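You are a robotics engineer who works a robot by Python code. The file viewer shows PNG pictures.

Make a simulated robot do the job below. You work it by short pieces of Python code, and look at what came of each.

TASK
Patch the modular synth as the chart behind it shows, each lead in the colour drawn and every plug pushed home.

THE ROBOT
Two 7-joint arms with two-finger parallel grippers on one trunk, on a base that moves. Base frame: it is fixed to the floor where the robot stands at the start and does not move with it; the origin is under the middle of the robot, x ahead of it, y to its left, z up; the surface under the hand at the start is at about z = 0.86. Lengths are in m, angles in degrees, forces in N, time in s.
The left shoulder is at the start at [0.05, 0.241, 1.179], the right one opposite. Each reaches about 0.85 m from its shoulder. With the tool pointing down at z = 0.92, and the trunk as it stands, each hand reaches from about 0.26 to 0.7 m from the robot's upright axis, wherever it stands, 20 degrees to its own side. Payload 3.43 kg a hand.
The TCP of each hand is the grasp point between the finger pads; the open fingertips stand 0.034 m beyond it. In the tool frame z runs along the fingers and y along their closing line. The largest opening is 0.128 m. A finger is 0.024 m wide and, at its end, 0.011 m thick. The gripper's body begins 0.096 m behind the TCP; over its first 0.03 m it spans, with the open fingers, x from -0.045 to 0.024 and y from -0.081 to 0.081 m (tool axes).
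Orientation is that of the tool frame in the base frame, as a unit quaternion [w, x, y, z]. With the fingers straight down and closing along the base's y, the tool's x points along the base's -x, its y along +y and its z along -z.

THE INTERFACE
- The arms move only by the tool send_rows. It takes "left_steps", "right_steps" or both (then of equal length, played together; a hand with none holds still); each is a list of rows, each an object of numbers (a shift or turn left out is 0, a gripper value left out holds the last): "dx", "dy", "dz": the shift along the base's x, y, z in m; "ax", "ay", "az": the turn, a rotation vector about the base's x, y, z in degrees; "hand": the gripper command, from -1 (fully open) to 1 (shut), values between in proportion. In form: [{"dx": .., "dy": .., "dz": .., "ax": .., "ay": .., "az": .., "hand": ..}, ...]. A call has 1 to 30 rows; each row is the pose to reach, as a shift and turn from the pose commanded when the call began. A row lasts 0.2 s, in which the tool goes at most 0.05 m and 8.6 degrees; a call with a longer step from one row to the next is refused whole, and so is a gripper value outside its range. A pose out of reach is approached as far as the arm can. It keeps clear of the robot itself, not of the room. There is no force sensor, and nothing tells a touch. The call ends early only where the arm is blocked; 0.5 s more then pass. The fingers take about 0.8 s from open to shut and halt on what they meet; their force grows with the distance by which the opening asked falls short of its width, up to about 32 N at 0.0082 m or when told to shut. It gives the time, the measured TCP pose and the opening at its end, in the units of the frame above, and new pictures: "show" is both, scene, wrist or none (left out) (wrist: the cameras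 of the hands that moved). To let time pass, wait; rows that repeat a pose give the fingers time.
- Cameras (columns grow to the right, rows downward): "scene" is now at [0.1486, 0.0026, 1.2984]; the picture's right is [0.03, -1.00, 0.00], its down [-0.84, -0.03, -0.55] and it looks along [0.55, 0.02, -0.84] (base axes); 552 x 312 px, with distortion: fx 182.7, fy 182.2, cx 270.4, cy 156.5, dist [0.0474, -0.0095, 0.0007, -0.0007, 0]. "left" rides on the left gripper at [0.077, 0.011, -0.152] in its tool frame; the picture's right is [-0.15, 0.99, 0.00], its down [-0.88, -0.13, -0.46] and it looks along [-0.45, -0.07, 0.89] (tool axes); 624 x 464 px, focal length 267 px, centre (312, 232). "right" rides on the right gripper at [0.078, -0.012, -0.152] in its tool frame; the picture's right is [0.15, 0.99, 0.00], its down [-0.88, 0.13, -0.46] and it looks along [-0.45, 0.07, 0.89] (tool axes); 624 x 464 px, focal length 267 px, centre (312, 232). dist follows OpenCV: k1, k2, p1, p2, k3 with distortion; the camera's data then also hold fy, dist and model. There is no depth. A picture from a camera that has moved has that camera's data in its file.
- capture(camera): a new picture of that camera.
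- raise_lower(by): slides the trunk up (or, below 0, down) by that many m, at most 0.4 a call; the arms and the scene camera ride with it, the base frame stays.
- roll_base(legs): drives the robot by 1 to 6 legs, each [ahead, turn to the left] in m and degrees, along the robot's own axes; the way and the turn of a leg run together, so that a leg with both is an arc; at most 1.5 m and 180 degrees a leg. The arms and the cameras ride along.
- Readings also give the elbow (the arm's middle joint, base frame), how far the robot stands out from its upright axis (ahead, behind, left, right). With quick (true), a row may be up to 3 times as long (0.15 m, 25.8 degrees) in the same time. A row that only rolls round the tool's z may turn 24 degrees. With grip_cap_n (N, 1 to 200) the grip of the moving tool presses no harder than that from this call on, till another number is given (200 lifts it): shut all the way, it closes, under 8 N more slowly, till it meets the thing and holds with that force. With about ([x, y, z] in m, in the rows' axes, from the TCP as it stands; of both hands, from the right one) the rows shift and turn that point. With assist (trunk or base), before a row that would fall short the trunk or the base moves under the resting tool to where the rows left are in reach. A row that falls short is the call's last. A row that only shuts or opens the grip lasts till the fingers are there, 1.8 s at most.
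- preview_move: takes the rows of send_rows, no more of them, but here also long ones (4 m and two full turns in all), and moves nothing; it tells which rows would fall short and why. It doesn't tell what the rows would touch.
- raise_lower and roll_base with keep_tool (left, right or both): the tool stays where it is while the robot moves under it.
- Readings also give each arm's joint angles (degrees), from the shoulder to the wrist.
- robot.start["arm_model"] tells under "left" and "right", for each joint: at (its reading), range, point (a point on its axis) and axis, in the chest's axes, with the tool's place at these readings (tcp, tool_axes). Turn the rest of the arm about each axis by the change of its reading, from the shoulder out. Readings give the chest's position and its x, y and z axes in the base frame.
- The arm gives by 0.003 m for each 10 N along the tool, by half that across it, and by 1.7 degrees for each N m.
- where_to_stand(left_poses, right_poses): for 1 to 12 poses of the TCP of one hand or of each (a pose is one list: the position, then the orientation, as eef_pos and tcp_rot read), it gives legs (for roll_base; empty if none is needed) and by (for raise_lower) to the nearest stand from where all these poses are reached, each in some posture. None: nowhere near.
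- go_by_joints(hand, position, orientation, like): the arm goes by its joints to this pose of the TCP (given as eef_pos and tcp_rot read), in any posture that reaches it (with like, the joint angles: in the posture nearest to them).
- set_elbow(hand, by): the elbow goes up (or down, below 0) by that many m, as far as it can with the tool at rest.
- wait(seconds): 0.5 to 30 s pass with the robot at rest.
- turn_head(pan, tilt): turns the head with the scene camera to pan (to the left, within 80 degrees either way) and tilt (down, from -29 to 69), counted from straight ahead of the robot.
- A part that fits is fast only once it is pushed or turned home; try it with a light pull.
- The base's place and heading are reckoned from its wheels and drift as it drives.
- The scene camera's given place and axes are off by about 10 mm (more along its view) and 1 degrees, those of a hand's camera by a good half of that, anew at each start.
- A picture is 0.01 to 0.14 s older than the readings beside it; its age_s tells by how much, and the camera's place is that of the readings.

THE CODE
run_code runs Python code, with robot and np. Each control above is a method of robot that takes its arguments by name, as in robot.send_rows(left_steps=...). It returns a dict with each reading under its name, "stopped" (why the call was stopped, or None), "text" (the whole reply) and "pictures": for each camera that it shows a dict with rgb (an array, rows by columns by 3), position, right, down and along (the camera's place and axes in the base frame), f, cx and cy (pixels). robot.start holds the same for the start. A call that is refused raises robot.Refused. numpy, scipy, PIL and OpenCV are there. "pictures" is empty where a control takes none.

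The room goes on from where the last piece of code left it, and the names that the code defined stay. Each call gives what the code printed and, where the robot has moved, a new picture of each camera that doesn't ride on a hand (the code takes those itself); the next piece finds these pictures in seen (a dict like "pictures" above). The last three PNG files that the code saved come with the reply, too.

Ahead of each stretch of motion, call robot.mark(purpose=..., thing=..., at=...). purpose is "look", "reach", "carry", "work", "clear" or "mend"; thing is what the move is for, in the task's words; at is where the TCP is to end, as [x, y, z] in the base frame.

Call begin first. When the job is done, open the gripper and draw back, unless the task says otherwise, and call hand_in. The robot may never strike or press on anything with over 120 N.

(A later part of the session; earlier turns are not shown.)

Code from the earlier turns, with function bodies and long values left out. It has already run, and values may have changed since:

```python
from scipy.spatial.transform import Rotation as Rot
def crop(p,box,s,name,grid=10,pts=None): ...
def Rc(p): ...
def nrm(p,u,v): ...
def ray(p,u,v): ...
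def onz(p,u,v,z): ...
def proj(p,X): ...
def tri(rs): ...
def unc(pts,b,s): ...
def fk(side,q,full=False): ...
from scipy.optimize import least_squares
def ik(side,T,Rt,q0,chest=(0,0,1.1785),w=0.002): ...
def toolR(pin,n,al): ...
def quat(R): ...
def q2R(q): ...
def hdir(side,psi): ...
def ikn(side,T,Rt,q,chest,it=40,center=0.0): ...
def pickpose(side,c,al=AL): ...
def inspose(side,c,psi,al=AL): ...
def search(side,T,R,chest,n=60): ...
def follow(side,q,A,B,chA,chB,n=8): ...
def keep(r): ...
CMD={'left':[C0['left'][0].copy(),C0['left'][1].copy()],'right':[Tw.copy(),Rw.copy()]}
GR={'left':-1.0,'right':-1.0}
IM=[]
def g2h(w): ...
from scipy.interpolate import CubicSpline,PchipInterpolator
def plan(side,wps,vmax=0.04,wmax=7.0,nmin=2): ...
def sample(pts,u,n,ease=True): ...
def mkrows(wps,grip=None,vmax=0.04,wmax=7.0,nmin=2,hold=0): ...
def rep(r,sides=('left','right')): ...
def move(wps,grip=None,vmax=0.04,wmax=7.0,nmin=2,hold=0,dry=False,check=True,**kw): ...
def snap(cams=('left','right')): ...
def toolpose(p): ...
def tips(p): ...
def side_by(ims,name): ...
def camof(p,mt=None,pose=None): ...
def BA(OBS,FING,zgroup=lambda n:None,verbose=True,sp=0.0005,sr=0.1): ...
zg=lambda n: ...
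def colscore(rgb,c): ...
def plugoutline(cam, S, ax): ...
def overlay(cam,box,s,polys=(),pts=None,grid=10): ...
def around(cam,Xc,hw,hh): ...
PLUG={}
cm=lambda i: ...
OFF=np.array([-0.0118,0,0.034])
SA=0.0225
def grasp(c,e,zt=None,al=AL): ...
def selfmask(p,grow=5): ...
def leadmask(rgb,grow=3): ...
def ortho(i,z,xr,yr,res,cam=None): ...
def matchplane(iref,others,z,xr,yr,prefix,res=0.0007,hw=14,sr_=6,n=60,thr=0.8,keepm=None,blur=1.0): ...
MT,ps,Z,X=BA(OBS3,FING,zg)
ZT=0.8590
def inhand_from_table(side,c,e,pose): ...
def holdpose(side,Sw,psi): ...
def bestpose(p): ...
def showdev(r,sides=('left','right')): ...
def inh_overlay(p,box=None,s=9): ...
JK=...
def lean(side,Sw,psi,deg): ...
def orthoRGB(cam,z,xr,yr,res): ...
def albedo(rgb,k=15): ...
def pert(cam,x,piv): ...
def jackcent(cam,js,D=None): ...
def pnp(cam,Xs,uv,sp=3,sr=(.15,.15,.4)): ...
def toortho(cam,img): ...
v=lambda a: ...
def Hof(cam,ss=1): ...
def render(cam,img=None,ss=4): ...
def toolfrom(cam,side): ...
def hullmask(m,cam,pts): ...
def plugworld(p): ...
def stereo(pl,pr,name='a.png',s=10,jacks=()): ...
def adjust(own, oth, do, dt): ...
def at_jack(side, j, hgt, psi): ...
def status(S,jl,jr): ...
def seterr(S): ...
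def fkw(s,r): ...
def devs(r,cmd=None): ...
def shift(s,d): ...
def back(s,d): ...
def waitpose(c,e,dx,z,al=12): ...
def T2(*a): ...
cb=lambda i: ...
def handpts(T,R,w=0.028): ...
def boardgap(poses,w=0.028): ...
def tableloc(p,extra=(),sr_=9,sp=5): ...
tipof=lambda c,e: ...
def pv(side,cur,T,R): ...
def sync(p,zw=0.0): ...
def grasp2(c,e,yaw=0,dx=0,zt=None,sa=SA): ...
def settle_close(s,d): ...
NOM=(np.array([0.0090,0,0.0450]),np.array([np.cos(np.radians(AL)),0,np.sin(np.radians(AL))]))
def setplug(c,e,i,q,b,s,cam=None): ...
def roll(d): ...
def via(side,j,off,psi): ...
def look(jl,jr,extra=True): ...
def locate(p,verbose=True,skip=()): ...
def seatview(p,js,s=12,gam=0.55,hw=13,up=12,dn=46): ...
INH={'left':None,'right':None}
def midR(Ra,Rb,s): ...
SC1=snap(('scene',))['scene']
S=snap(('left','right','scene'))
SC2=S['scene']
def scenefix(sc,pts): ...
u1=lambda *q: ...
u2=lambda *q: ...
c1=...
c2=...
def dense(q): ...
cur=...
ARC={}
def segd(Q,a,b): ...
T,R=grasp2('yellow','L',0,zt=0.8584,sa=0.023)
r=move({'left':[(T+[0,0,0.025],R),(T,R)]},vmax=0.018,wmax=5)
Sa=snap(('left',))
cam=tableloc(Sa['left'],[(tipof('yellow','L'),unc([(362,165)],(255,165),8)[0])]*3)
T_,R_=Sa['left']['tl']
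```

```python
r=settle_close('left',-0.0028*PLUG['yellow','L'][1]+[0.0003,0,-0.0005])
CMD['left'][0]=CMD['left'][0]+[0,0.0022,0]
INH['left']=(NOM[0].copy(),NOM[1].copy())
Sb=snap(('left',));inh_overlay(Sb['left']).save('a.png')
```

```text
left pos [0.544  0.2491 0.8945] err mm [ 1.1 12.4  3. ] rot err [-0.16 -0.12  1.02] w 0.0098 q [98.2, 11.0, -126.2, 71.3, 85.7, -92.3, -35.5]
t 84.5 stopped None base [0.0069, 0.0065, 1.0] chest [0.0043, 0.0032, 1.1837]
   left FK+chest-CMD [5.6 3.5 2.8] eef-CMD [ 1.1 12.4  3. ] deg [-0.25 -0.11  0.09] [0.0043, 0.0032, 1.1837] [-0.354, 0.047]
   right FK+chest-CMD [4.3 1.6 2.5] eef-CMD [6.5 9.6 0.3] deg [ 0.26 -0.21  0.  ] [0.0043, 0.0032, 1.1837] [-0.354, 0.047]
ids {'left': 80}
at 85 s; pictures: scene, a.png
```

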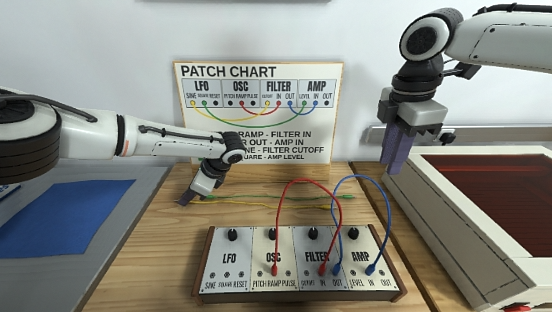

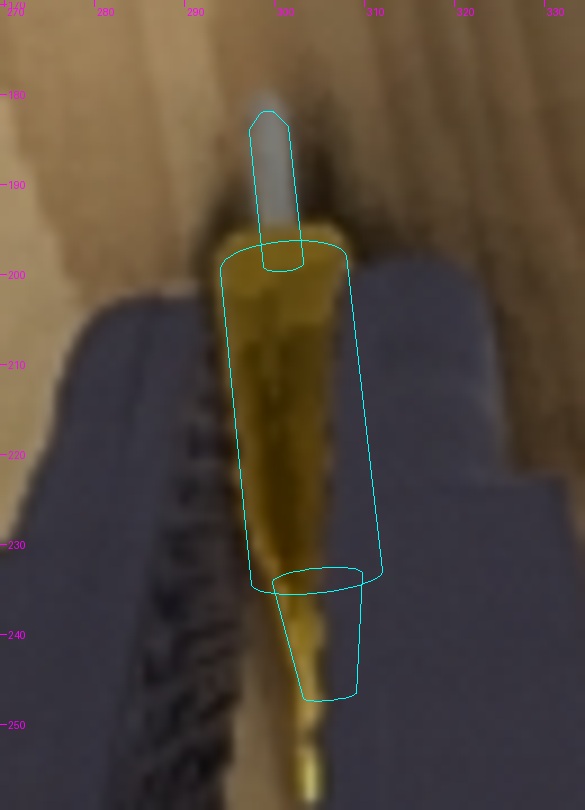

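```python
INH['left']=(NOM[0]+0.0014*NOM[1],NOM[1].copy())
def archgap(poses,w=0.028):
    Q=np.vstack([dense(v) for v in ARC.values()]);out=9
    boxes=[((-.027,-.067,-.15),(.027,.067,-.097)),((-.045,-.025,-.15),(0,.025,-.1)),((-.012,-w/2-.018,-.1),(.012,w/2+.018,.034)),((.06,-.035,-.18),(.105,.035,-.14)),((-.045,-.045,-.28),(.045,.045,-.15))]
    for T,R in poses:
        q=(Q-T)@R
        for a,b in boxes: out=min(out,np.linalg.norm(q-np.clip(q,a,b),axis=1).min())
    return round(out*1e3,1)
T0,R0=CMD['left'];TL,RL=holdpose('left',[0.53,0.165,0.965],55)
TR,RR=grasp2('yellow','R',0)
wl=[(T0+[-0.002,-0.006,0.03],R0),(TL,RL)];wr=[((CMD['right'][0]+TR+[0,0,0.06])/2+[0.022,0,0],midR(CMD['right'][1],RR,.5)),(TR+[0.008,0,0.06],RR)]
sm=move({'left':wl,'right':wr},dry=True,vmax=0.025,wmax=6);print('gap',boardgap(sm['left'],0.011),boardgap(sm['right']),'arch',archgap(sm['left']),archgap(sm['right']),archgap([(TR,RR)]))
robot.mark(purpose='carry',thing='yellow lead, left plug',at=TL.tolist())
assert archgap(sm['right'])>15
r=move({'left':wl,'right':wr},vmax=0.025,wmax=6);devs(r)
S=snap(('left','right'));cam=tableloc(S['right'])
overlay(cam,(240,130,420,300),7,sum([plugoutline(cam,*PLUG[c,'R']) for c in('green','yellow')],[])).save('a.png')
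```

```text
19 rows; every row is in reach
gap [np.float64(58.5), np.float64(72.7)] [np.float64(71.6), np.float64(87.1)] arch 118.9 38.5 48.7
left pos [0.5141 0.1966 1.0033] err mm [0.6 8.1 1.1] rot err [-0.35 -0.13  0.63] w 0.0098 q [93.6, 69.1, -100.0, 112.3, 105.0, -34.7, -21.1]
right pos [ 0.5339 -0.1488  0.9558] err mm [ 5.5 10.5  3.2] rot err [ 0.2  -0.12  0.91] w 0.0278 q [100.1, 1.8, -118.4, 63.2, 92.6, -104.7, -30.8]
t 89.6 stopped None base [0.0068, 0.0065, 1.0] chest [0.003, 0.0041, 1.1849]
   left FK+chest-CMD [3.3 0.9 1.8] eef-CMD [0.6 8.1 1.1] deg [-0.39 -0.12 -0.05] [0.003, 0.0041, 1.1849] [-0.354, 0.047]
   right FK+chest-CMD [1.9 2.9 2.6] eef-CMD [ 5.5 10.5  3.2] deg [ 0.39  0.01 -0.09] [0.003, 0.0041, 1.1849] [-0.354, 0.047]
ids {'left': 81, 'right': 82}
t {82: 4}
t {82: 3}
t {82: 2}
t {82: 3}
tableloc 82 right n 5 med res 0.15 tool-cmd [-0.83 -0.01  0.01] [-0.01 -0.03 -0.14] sd [1.3  1.16 1.17]
at 90 s; pictures: scene, a.png
```

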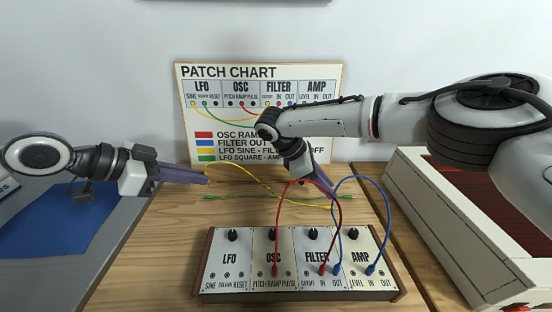

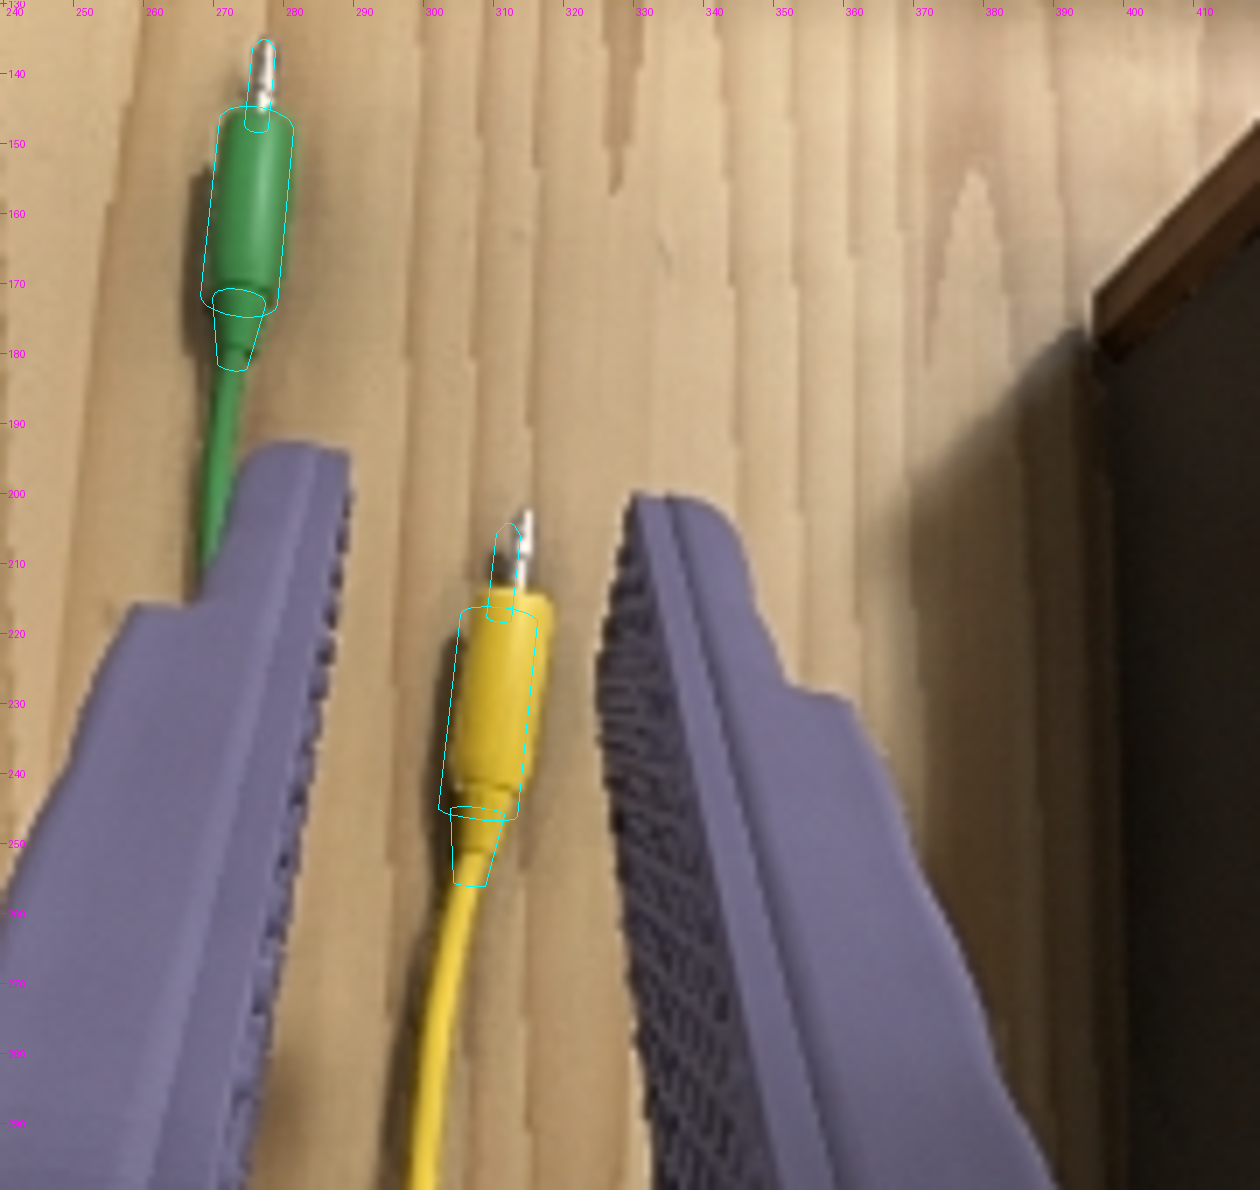

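```python
setplug('yellow','R',82,[(526,506),(516,589),(490,785),(478,852)],(240,130),7)
sync(S['right'])
T,R=grasp2('yellow','R',0,zt=0.8580,sa=0.023);print(archgap([(T,R)]))
robot.mark(purpose='reach',thing='yellow lead, right plug',at=T.tolist())
r=move({'right':[(T+[0,0,0.02],R),(T,R)]},vmax=0.016);devs(r)
Sa=snap(('right',));cam=camof(Sa['right'])
overlay(cam,(255,160,365,270),8,plugoutline(cam,*PLUG['yellow','R'])).save('a.png')
```

```text
yellow R (array([ 0.5164, -0.1975,  0.864 ]), array([-0.0857, -0.9963,  0.    ])) [-0.  12.5 41.1 50.6] [ 0.1 -0.1 -0.2  0.1]
49.0
right pos [ 0.5248 -0.1517  0.8941] err mm [ 5.3 10.2  2.5] rot err [ 0.13 -0.08  1.41] w 0.028 q [94.4, 0.7, -122.1, 62.3, 91.4, -99.7, -27.0]
t 91.1 stopped None base [0.0068, 0.0065, 1.0] chest [0.0043, 0.003, 1.1851]
   left FK+chest-CMD [ 3.4 -0.   0.1] eef-CMD [ 0.5  8.  -0.2] deg [-0.34 -0.11 -0.09] [0.0043, 0.003, 1.1851] [-0.354, 0.047]
   right FK+chest-CMD [3.3 1.5 2.2] eef-CMD [ 5.3 10.2  2.5] deg [ 0.1  -0.16  0.4 ] [0.0043, 0.003, 1.1851] [-0.354, 0.047]
ids {'right': 83}
at 91 s; pictures: scene, a.png
```

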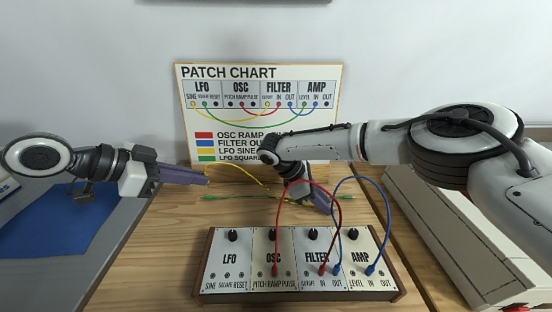

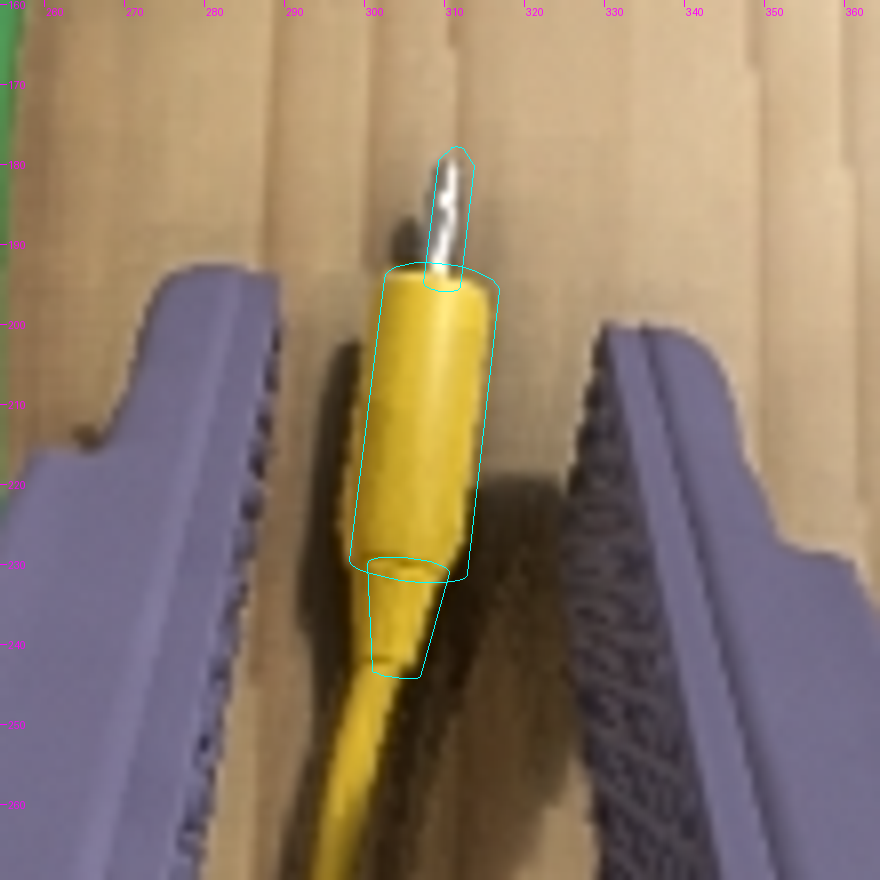

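```python
r=keep(robot.send_rows(right_steps=[{'hand':1.0}]));GR['right']=1.0;rep(r,['right'])
INH['right']=(NOM[0].copy(),NOM[1].copy())
Sb=snap(('right','left'));side_by([inh_overlay(Sb['left']),inh_overlay(Sb['right'])],'a.png')
T0,R0=CMD['right'];FR=holdpose('right',[0.495,-0.07,1.15],38);FL=holdpose('left',[0.495,0.10,1.15],45)
wr=[(T0+[0.002,0.006,0.03],R0),(np.array([0.53,-0.13,1.08]),midR(R0,FR[1],.45)),FR];wl=[FL]
sm=move({'left':wl,'right':wr},dry=True,vmax=0.028,wmax=6.5);print('board',boardgap(sm['left'],0.011),boardgap(sm['right'],0.011),'arch',archgap(sm['left'],.011),archgap(sm['right'],.011))
print('while rolling',[archgap([(F[0]-[d,0,0],F[1]) for d in np.linspace(0,.21,15)],.011) for F in(FL,FR)])
print([np.linalg.norm(a[0]+a[1]@INH['left'][0]-b[0]-b[1]@INH['right'][0]).round(2) for a,b in zip(sm['left'],sm['right'])])
```

```text
right pos [ 0.5231 -0.1519  0.8943] err mm [ 3.6 10.   2.7] rot err [-0.05 -0.1   1.33] w 0.0102 q [94.3, 0.6, -122.1, 62.2, 91.4, -99.8, -27.0]
t 91.9 stopped None base [0.0068, 0.0065, 1.0] chest [0.0041, 0.003, 1.185]
ids {'right': 84, 'left': 85}
18 rows; every row is in reach
board [np.float64(157.7), np.float64(118.3)] [np.float64(65.3), np.float64(92.8)] arch 164.9 41.5
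while rolling [np.float64(135.2), np.float64(44.2)]
[np.float64(0.37), np.float64(0.36), np.float64(0.34), np.float64(0.33), np.float64(0.32), np.float64(0.31), np.float64(0.29), np.float64(0.28), np.float64(0.27), np.float64(0.26), np.float64(0.25), np.float64(0.23), np.float64(0.22), np.float64(0.21), np.float64(0.2), np.float64(0.18), np.float64(0.17), np.float64(0.17)]
at 92 s; pictures: scene, a.png
```

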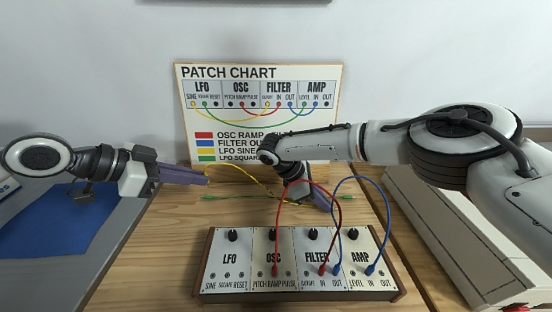

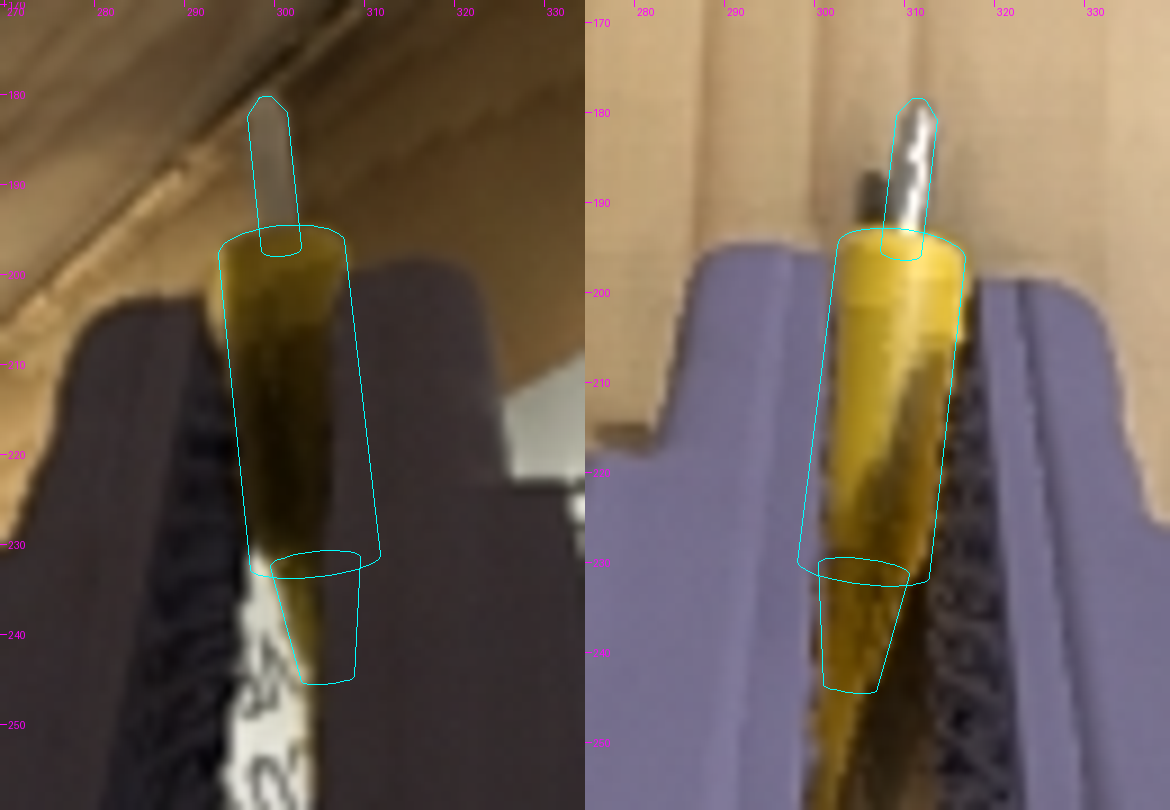

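```python
robot.mark(purpose='carry',thing='yellow lead',at=(FR[0]-[0.205,0,0]).tolist())
r=move({'left':wl,'right':wr},vmax=0.028,wmax=6.5);print(r['left_elbow'],r['right_elbow'])
r=roll(-0.205)
S=snap(('left','right'))
side_by([crop(S['left'],(0,0,624,400),1,None,0),crop(S['right'],(0,0,624,400),1,None,0)],'b.png')
for s in('left','right'):locate(S[s])
stereo(S['left'],S['right'])
```

```text
left pos [0.476  0.1285 1.1889] err mm [1.3 8.2 1.7] rot err [-0.08 -0.05  0.64] w 0.0098 q [120.2, 59.8, -92.7, 121.0, 98.3, -54.5, 22.0]
right pos [ 0.477  -0.0776  1.1885] err mm [ 4.6 10.1  2.7] rot err [ 0.   -0.25  1.16] w 0.0102 q [120.0, 53.3, -91.0, 123.9, 87.2, -58.0, 41.0]
t 96.0 stopped None base [0.0068, 0.0065, 1.0] chest [0.0034, 0.0042, 1.1834]
[0.1956, 0.5072, 1.2731] [0.2326, -0.4703, 1.2832]
left pos [0.2717 0.1304 1.1892] err mm [-1.  12.9  2. ] rot err [-0.02 -0.26  1.8 ] w 0.0098 q [120.3, 59.9, -92.8, 121.3, 97.5, -54.4, 22.9]
right pos [ 0.2753 -0.0752  1.1872] err mm [ 4.9 15.3  1.4] rot err [ 0.07 -0.27  1.34] w 0.0102 q [120.1, 53.1, -91.1, 124.1, 86.6, -58.3, 42.0]
t 97.9 stopped None base [-0.1941, 0.0024, 1.5] chest [-0.1986, 0.0014, 1.1847]
[-0.202  -0.0028  0.    ] [[0.9996, 0.0273, 0.0005], [-0.0273, 0.9996, 0.0], [-0.0005, 0.0, 1.0]]
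ids {'left': 86, 'right': 87}
loc 86 left tool-cmd mm [0.21 3.96 0.23] deg [-0.11 -0.19  0.55] ncc 0.969 n 6545
loc 87 right tool-cmd mm [ 0.21  4.93 -0.34] deg [ 0.21 -0.4   0.52] ncc 0.978 n 5622
boxes [(281, 168, 321, 240), (390, 210, 430, 282), (288, 166, 328, 238), (198, 211, 238, 283)]
at 98 s; pictures: scene, b.png, a.png
```

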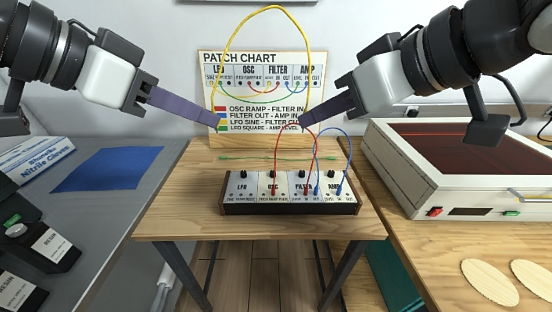

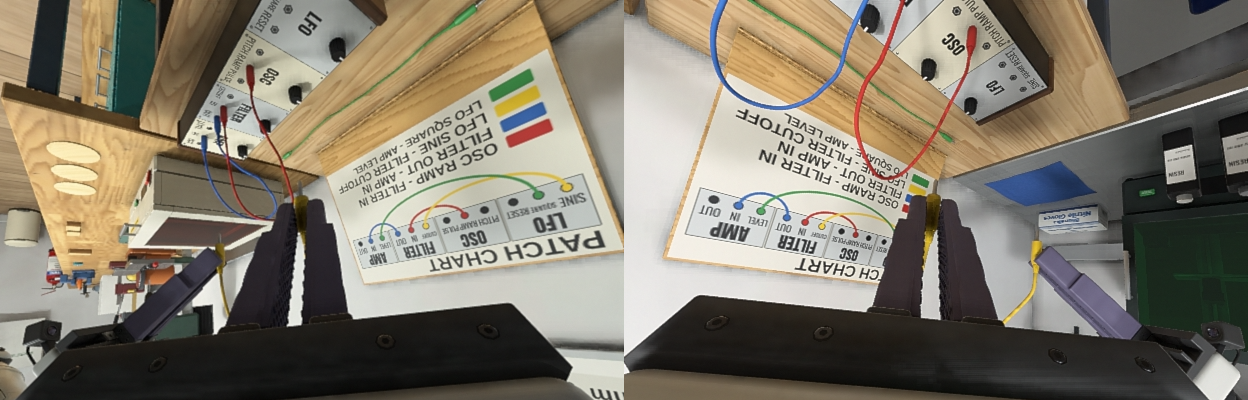

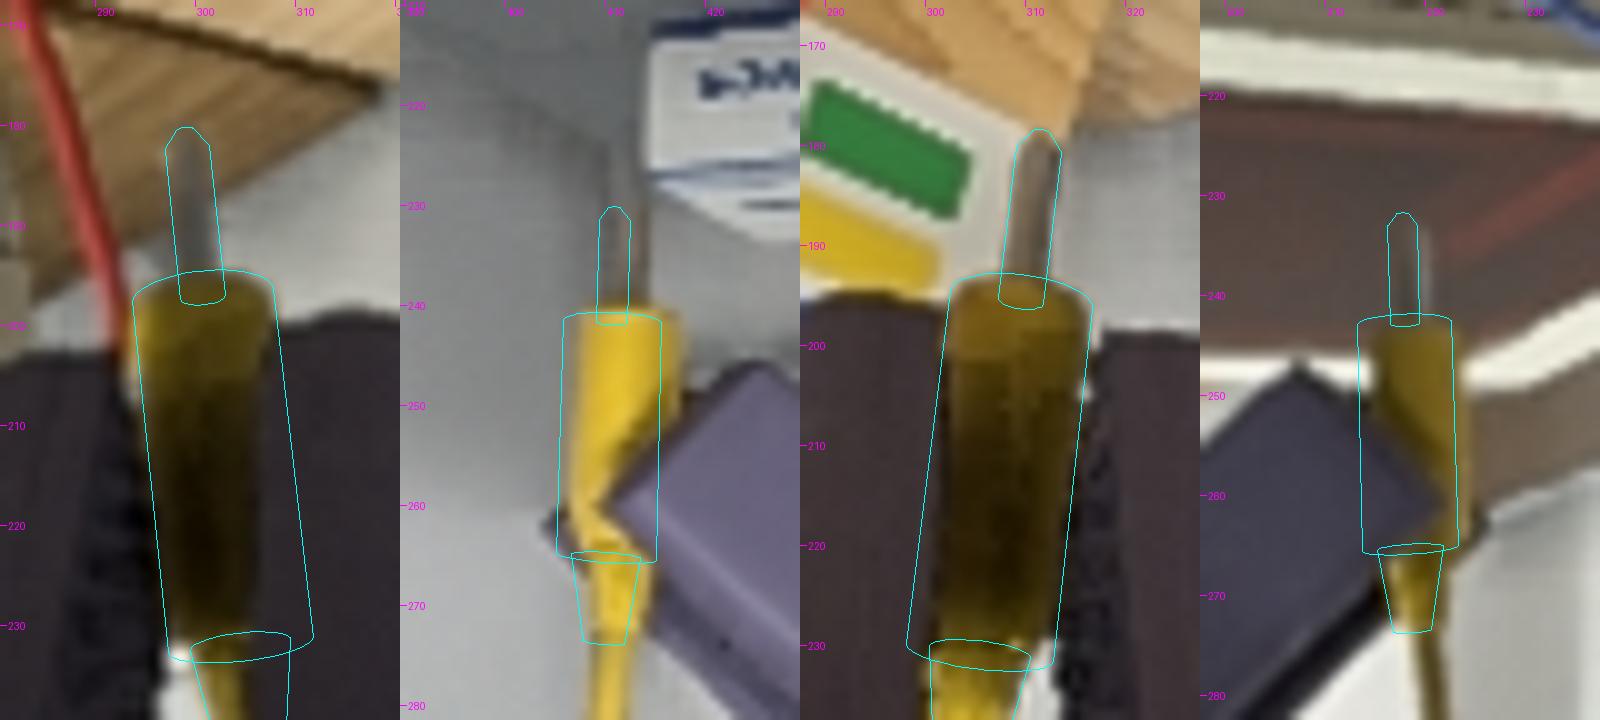

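```python
YAW=1.05
sync(S['left']);sync(S['right'])
ERR={'left':(np.array([0,0,-0.0005]),Rot.from_rotvec(np.radians([-0.3,-0.15,0])).as_matrix()),'right':(np.array([0,0,-0.0005]),Rot.from_rotvec(np.radians([0.15,-0.2,0])).as_matrix())}
wl=[via('left',1,[-0.025,0.0,0.075],45),at_jack('left',1,0.021,45)];wr=[via('right',7,[-0.028,0.002,0.075],14),at_jack('right',7,0.021,12)]
sm=move({'left':wl,'right':wr},dry=True,vmax=0.025,wmax=5);print('arch',archgap(sm['left'],.011),[archgap([q],.011) for q in sm['right']])
robot.mark(purpose='carry',thing='yellow lead to LFO SINE and FILTER CUTOFF',at=wr[-1][0].tolist())
r=move({'left':wl,'right':wr},vmax=0.025,wmax=5);print(r['left_elbow'],r['right_elbow'])
S=look(1,7)
```

```text
11 rows; every row is in reach
arch 101.7 [np.float64(89.0), np.float64(77.5), np.float64(68.2), np.float64(61.1), np.float64(52.9), np.float64(44.1), np.float64(35.5), np.float64(25.7), np.float64(11.8), np.float64(5.1), np.float64(3.6)]
left pos [0.2998 0.1367 0.9757] err mm [-2.   8.8  0.7] rot err [-0.05 -0.4   1.21] w 0.0098 q [95.3, 60.2, -107.8, 122.4, 59.5, -31.4, 33.1]
right pos [ 0.3002 -0.0711  0.9753] err mm [ 5.1 11.3  1.7] rot err [ 0.12 -0.44  0.89] w 0.0101 q [96.7, 36.3, -109.6, 128.7, 32.1, -73.3, 96.5]
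t 101.7 stopped None base [-0.1946, 0.0024, 1.5] chest [-0.199, 0.0004, 1.1847]
[0.0048, 0.5071, 1.1949] [0.1197, -0.3987, 1.2088]
ids {'left': 88, 'right': 89}
loc 88 left tool-cmd mm [-3.24 -0.14 -0.67] deg [-0.06 -0.4  -0.02] ncc 0.903 n 3189
loc 89 right tool-cmd mm [-0.09  0.88  0.25] deg [ 0.14 -0.41 -0.17] ncc 0.95 n 13009
left J 1 shoulder mm [-3.09  0.01 20.83] tip [-3.03  0.07  6.83] tilt deg [0.25 0.24]
right J 7 shoulder mm [ 0.06  0.79 21.86] tip [0.11 0.79 7.86] tilt deg [ 0.21 -0.01]
boxes [(281, 168, 321, 240), (475, 203, 515, 275), (288, 166, 328, 238), (198, 215, 238, 287)]
at 102 s; pictures: scene, a.png, b.png
```

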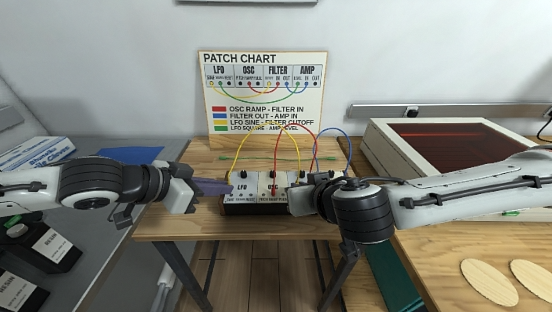

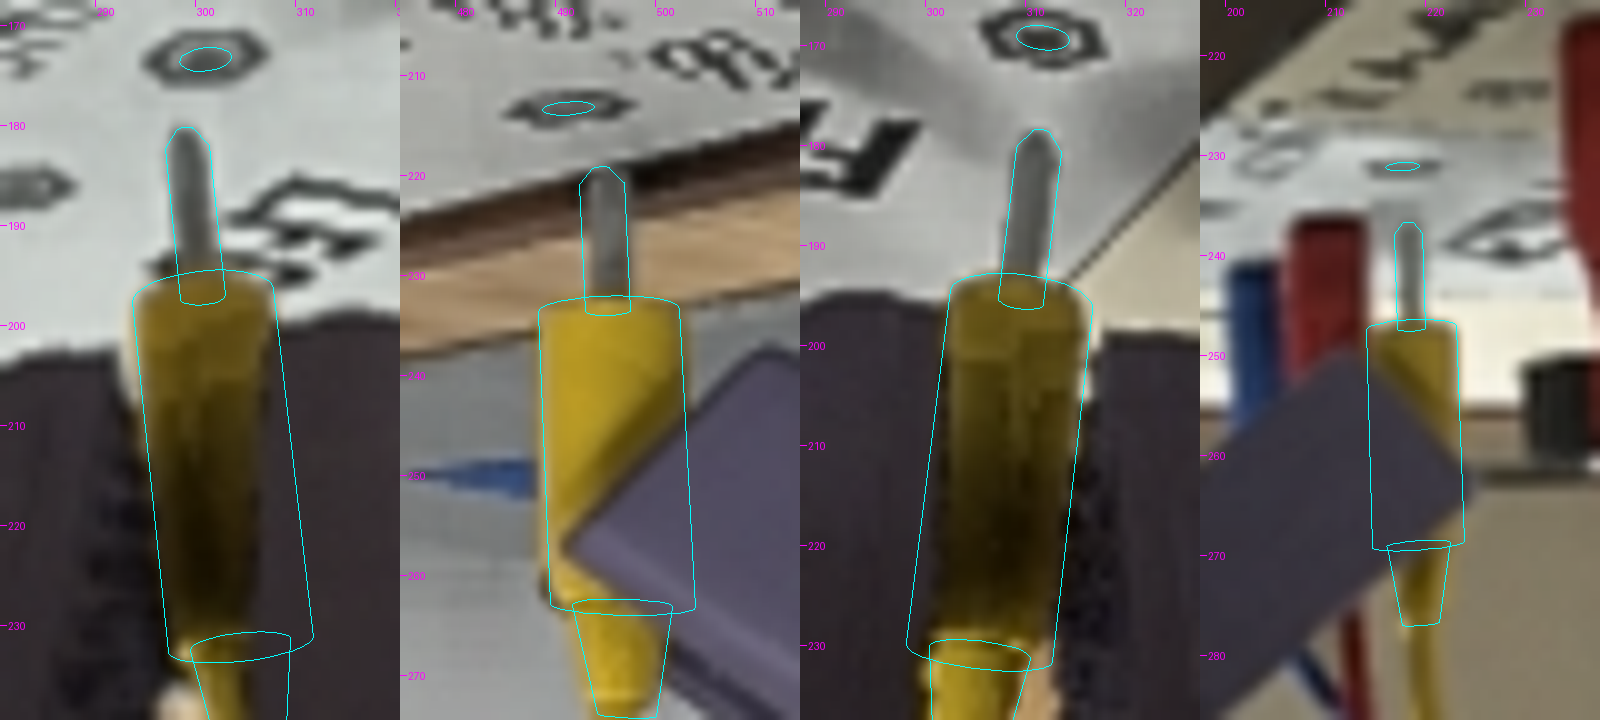

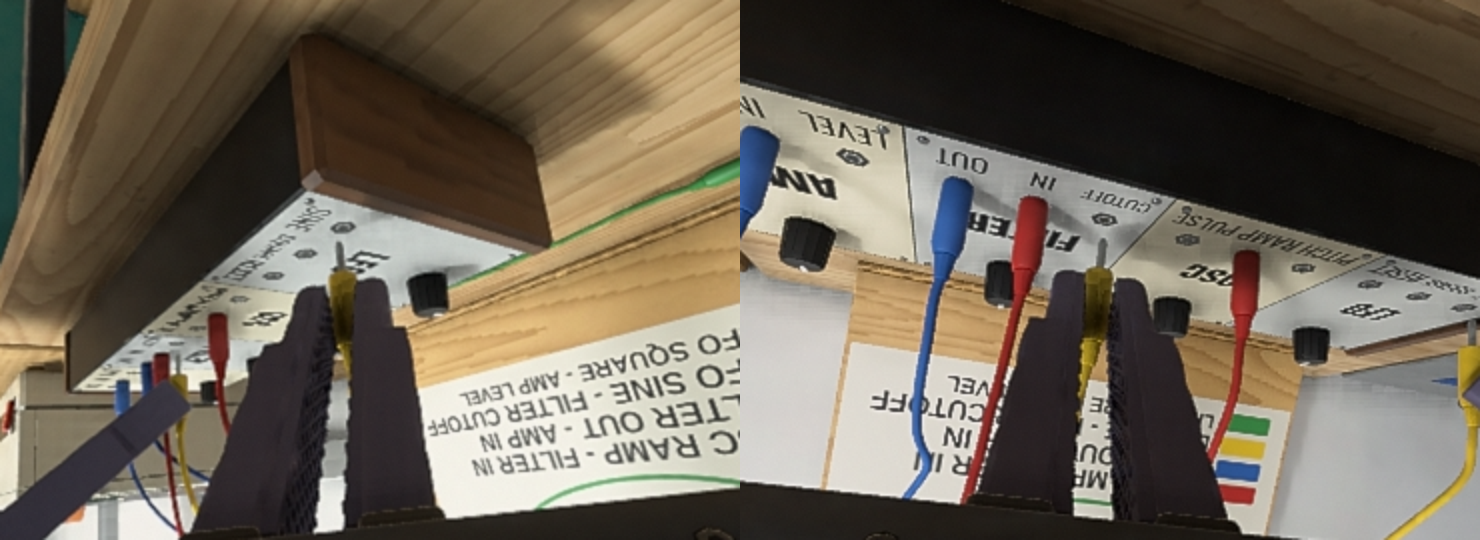

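```python
adjust(S['left'],S['right'],(0.0,None,0),(.45,-.6,.0));adjust(S['right'],S['left'],(0,None,0),(.1,0,.2))
status(S,1,7);seterr(S)
robot.mark(purpose='work',thing='yellow plugs into LFO SINE and FILTER CUTOFF',at=at_jack('right',7,0,12)[0].tolist())
r=move({'left':[at_jack('left',1,0.018,45),at_jack('left',1,0.009,45)],'right':[at_jack('right',7,0.018,12),at_jack('right',7,0.009,12)]},vmax=0.0028)
S=look(1,7,False)
```

```text
left adj [ 0.07  0.03 -0.18  0.98  0.  ] (array([0.0101, 0.    , 0.0457]), array([0.7769, 0.0001, 0.6297])) alpha 39.0
right adj [-0.04  0.    0.08 -0.14  0.01] (array([0.009 , 0.    , 0.0451]), array([0.7645, 0.0002, 0.6446])) alpha 40.1
left J 1 shoulder mm [-3.19  0.17 20.89] tip [-3.3   0.39  6.89] tilt deg [-0.44  0.93]
right J 7 shoulder mm [ 0.14  0.81 21.84] tip [0.22 0.82 7.84] tilt deg [0.34 0.03]
left pos [0.3049 0.1385 0.968 ] err mm [ 0.2 10.2  5.4] rot err [-0.22 -0.72  1.12] w 0.0098 q [93.0, 60.1, -107.5, 120.9, 57.3, -28.9, 33.4]
right pos [ 0.3002 -0.0711  0.965 ] err mm [ 5.  12.1  4.1] rot err [ 0.09 -0.17  0.72] w 0.0101 q [95.3, 36.3, -110.1, 128.0, 30.7, -72.6, 96.6]
t 103.5 stopped None base [-0.1946, 0.0024, 1.5] chest [-0.1996, -0.0003, 1.1847]
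ids {'left': 90, 'right': 91}
loc 90 left tool-cmd mm [-0.5  -0.07  3.53] deg [-0.25 -0.71 -0.06] ncc 0.866 n 2701
loc 91 right tool-cmd mm [-0.16  1.15  2.37] deg [ 0.21 -0.33 -0.29] ncc 0.946 n 11395
left J 1 shoulder mm [ 2.92 -0.07 13.38] tip [ 3.   -0.12 -0.62] tilt deg [ 0.32 -0.19]
right J 7 shoulder mm [-0.1   0.25 11.09] tip [-0.12  0.26 -2.91] tilt deg [-0.08  0.06]
boxes [(281, 168, 321, 240), (469, 208, 509, 280), (288, 166, 328, 238), (193, 210, 233, 282)]
at 103 s; pictures: scene, a.png
```

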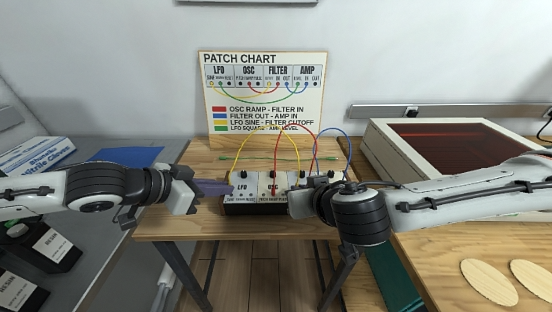

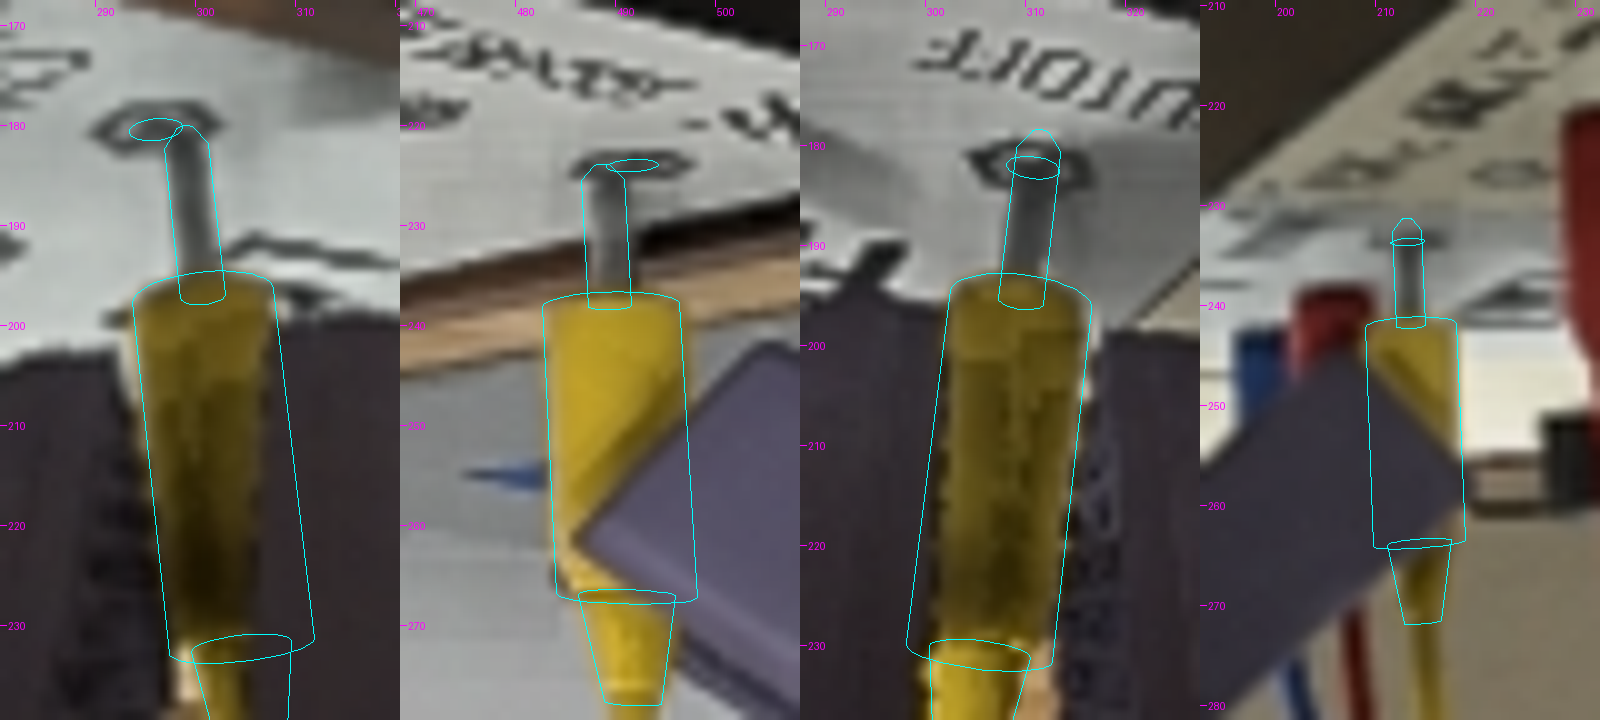

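```python
ERR['left']=(np.array([-0.0004,-0.0001,-0.0007]),ERR['left'][1])
robot.mark(purpose='mend',thing='yellow plug for LFO SINE',at=at_jack('left',1,0.0165,45)[0].tolist())
r=move({'left':[shift('left',[0,0,0.007]),at_jack('left',1,0.0168,45)]},vmax=0.0035)
S=look(1,7,False)
```

```text
left pos [0.3019 0.1386 0.9728] err mm [ 0.  10.3  2.3] rot err [-0.03 -0.24  1.12] w 0.0098 q [93.9, 60.5, -107.5, 121.6, 58.7, -29.7, 32.9]
t 104.7 stopped None base [-0.1946, 0.0024, 1.5] chest [-0.1993, -0.0002, 1.1847]
ids {'left': 92, 'right': 93}
loc 92 left tool-cmd mm [-0.3   0.05 -0.1 ] deg [-0.05 -0.3  -0.06] ncc 0.885 n 2911
loc 93 right tool-cmd mm [0.02 1.09 2.2 ] deg [ 0.26 -0.17 -0.29] ncc 0.953 n 11418
left J 1 shoulder mm [ 0.02  0.14 17.36] tip [-0.    0.14  3.36] tilt deg [-0.1   0.01]
right J 7 shoulder mm [-0.03  0.22 10.84] tip [-0.09  0.25 -3.16] tilt deg [-0.24  0.12]
boxes [(281, 168, 321, 240), (473, 211, 513, 283), (288, 166, 328, 238), (195, 207, 235, 279)]
at 105 s; pictures: scene, a.png
```

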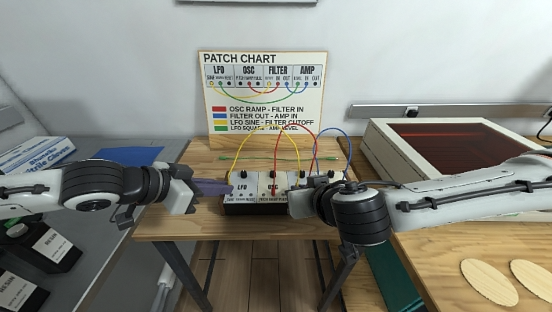

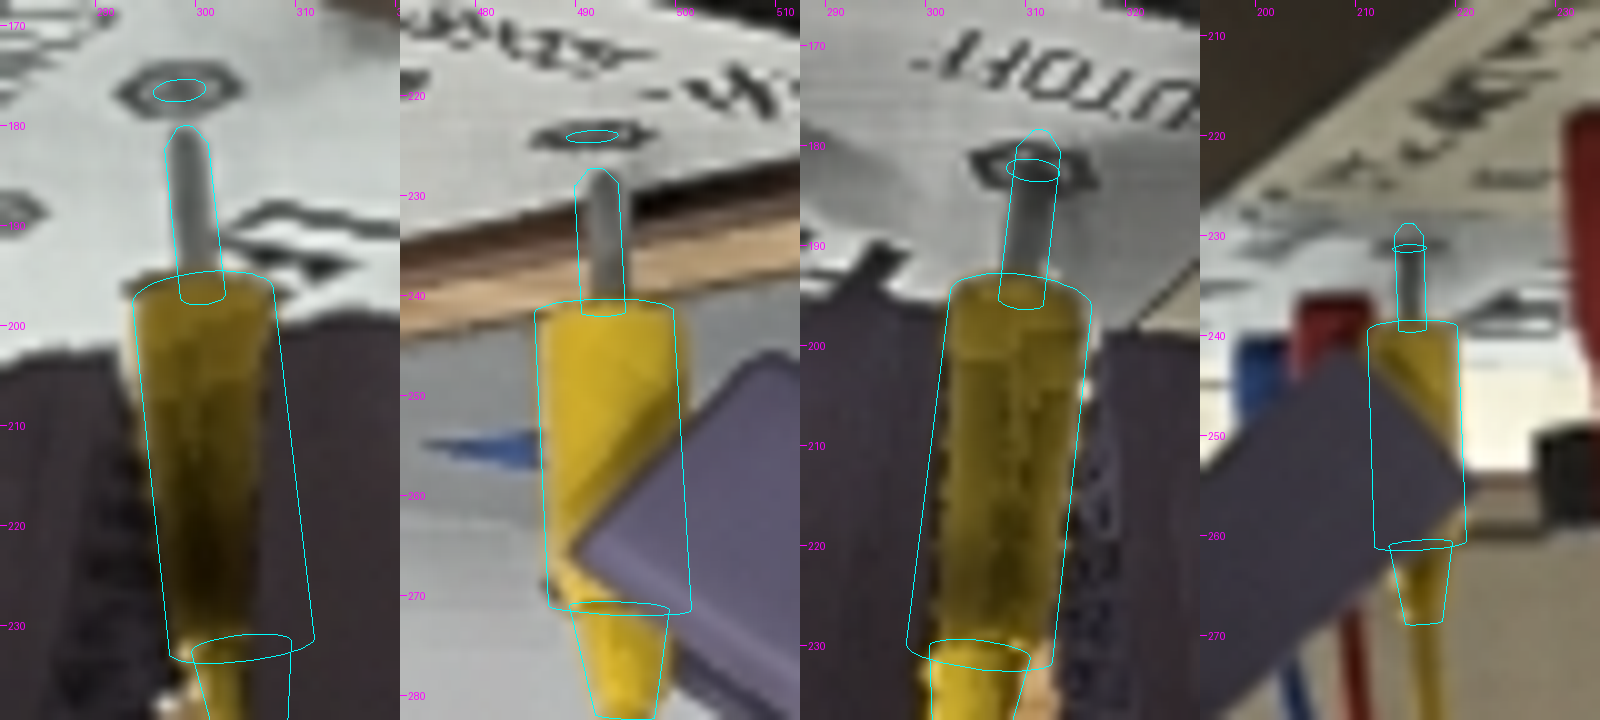

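```python
adjust(S['left'],S['right'],(0.0,None,0),(.9,.8,.0));status(S,1,7)
p=S['left'];ERR['left']=(p['tl'][0]-p['cmd'][0],p['tl'][1]@p['cmd'][1].T)
robot.mark(purpose='work',thing='yellow plugs into LFO SINE and FILTER CUTOFF',at=at_jack('left',1,0,45)[0].tolist())
r=move({'left':[at_jack('left',1,0.0155,45),at_jack('left',1,0.009,45)]},vmax=0.0028)
S=look(1,7,False)
```

```text
left adj [ 0.26  0.06 -0.68  0.12  0.02] (array([0.0104, 0.0001, 0.045 ]), array([0.7782, 0.0004, 0.628 ])) alpha 38.9
left J 1 shoulder mm [-0.43  0.67 17.58] tip [-0.47  0.69  3.58] tilt deg [-0.17  0.11]
right J 7 shoulder mm [-0.03  0.22 10.84] tip [-0.09  0.25 -3.16] tilt deg [-0.24  0.12]
left pos [0.3043 0.1381 0.9645] err mm [ 2.1 10.4  2.7] rot err [-0.03 -0.19  0.9 ] w 0.0098 q [92.4, 60.4, -107.4, 121.2, 56.9, -28.9, 33.6]
t 105.9 stopped None base [-0.1946, 0.0023, 1.5] chest [-0.1993, -0.0004, 1.1847]
ids {'left': 94, 'right': 95}
loc 94 left tool-cmd mm [-1.14  1.52  2.03] deg [-0.12 -0.25 -0.04] ncc 0.855 n 2247
loc 95 right tool-cmd mm [0.02 1.03 2.19] deg [ 0.31 -0.17 -0.25] ncc 0.952 n 11302
left J 1 shoulder mm [-0.86  1.43 11.14] tip [-0.87  1.42 -2.86] tilt deg [-0.05 -0.06]
right J 7 shoulder mm [-0.03  0.22 10.83] tip [-0.09  0.26 -3.17] tilt deg [-0.24  0.17]
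boxes [(281, 168, 321, 240), (474, 205, 514, 277), (288, 166, 328, 238), (195, 212, 235, 284)]
at 106 s; pictures: scene, a.png
```

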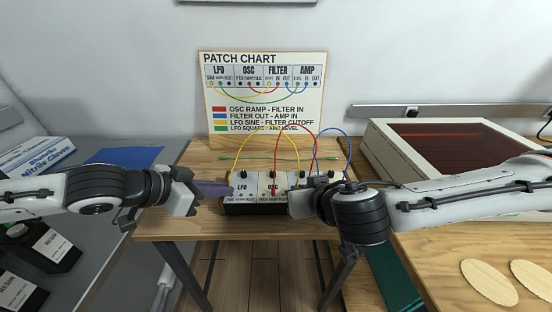

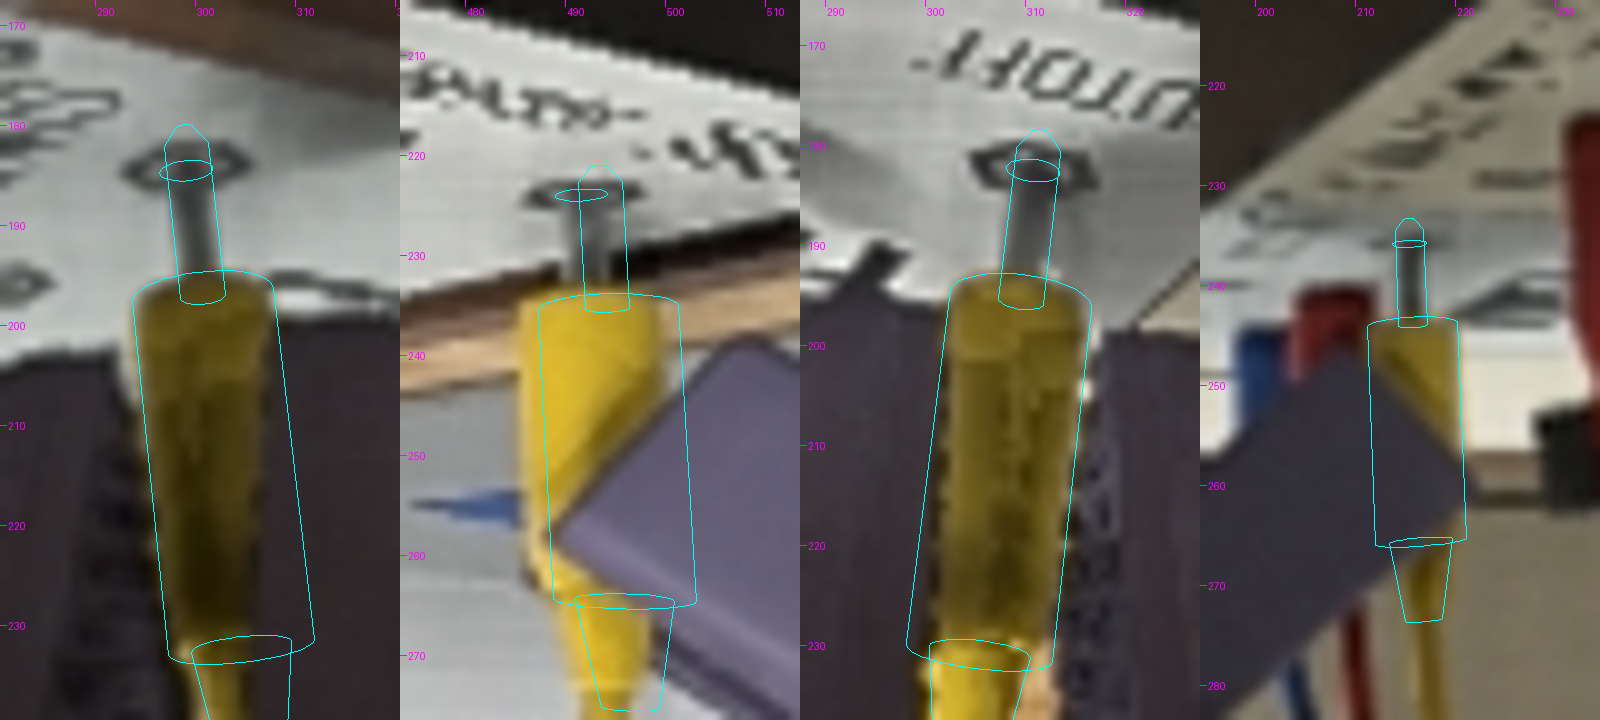

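```python
r=move({'left':[shift('left',[0,0,-0.0165])],'right':[shift('right',[0,-0.0002,-0.016])]},vmax=0.004)
S=look(1,7,False)
side_by(seatview(S['right'],(1,5,7,8,9)),'b.png');side_by(seatview(S['left'],(1,5,7,8)),'c.png')
```

```text
left pos [0.3019 0.1383 0.9544] err mm [-0.3 10.6  9.1] rot err [-0.56 -1.08  0.94] w 0.0097 q [89.3, 60.4, -106.7, 120.7, 52.4, -27.3, 35.5]
right pos [ 0.3012 -0.0714  0.9539] err mm [ 6. 12.  9.] rot err [ 0.42 -0.91  0.71] w 0.0101 q [93.1, 36.3, -110.9, 127.5, 27.4, -72.4, 97.5]
t 107.3 stopped None base [-0.1946, 0.0024, 1.5] chest [-0.1998, 0.0012, 1.1849]
ids {'left': 96, 'right': 97}
loc 96 left tool-cmd mm [ 0.48 -1.78  6.24] deg [-0.52 -1.1  -0.2 ] ncc 0.766 n 1089
loc 97 right tool-cmd mm [-0.04  1.36  7.09] deg [ 0.47 -0.96 -0.26] ncc 0.947 n 9188
left J 1 shoulder mm [ 1.23 -2.18 -0.71] tip [  1.43  -2.3  -14.71] tilt deg [ 0.8  -0.47]
right J 7 shoulder mm [0.41 0.44 0.14] tip [  0.54   0.52 -13.86] tilt deg [0.55 0.33]
boxes [(281, 168, 321, 240), (469, 203, 509, 275), (288, 166, 328, 238), (196, 211, 236, 283)]
at 107 s; pictures: scene, a.png, b.png, c.png
```

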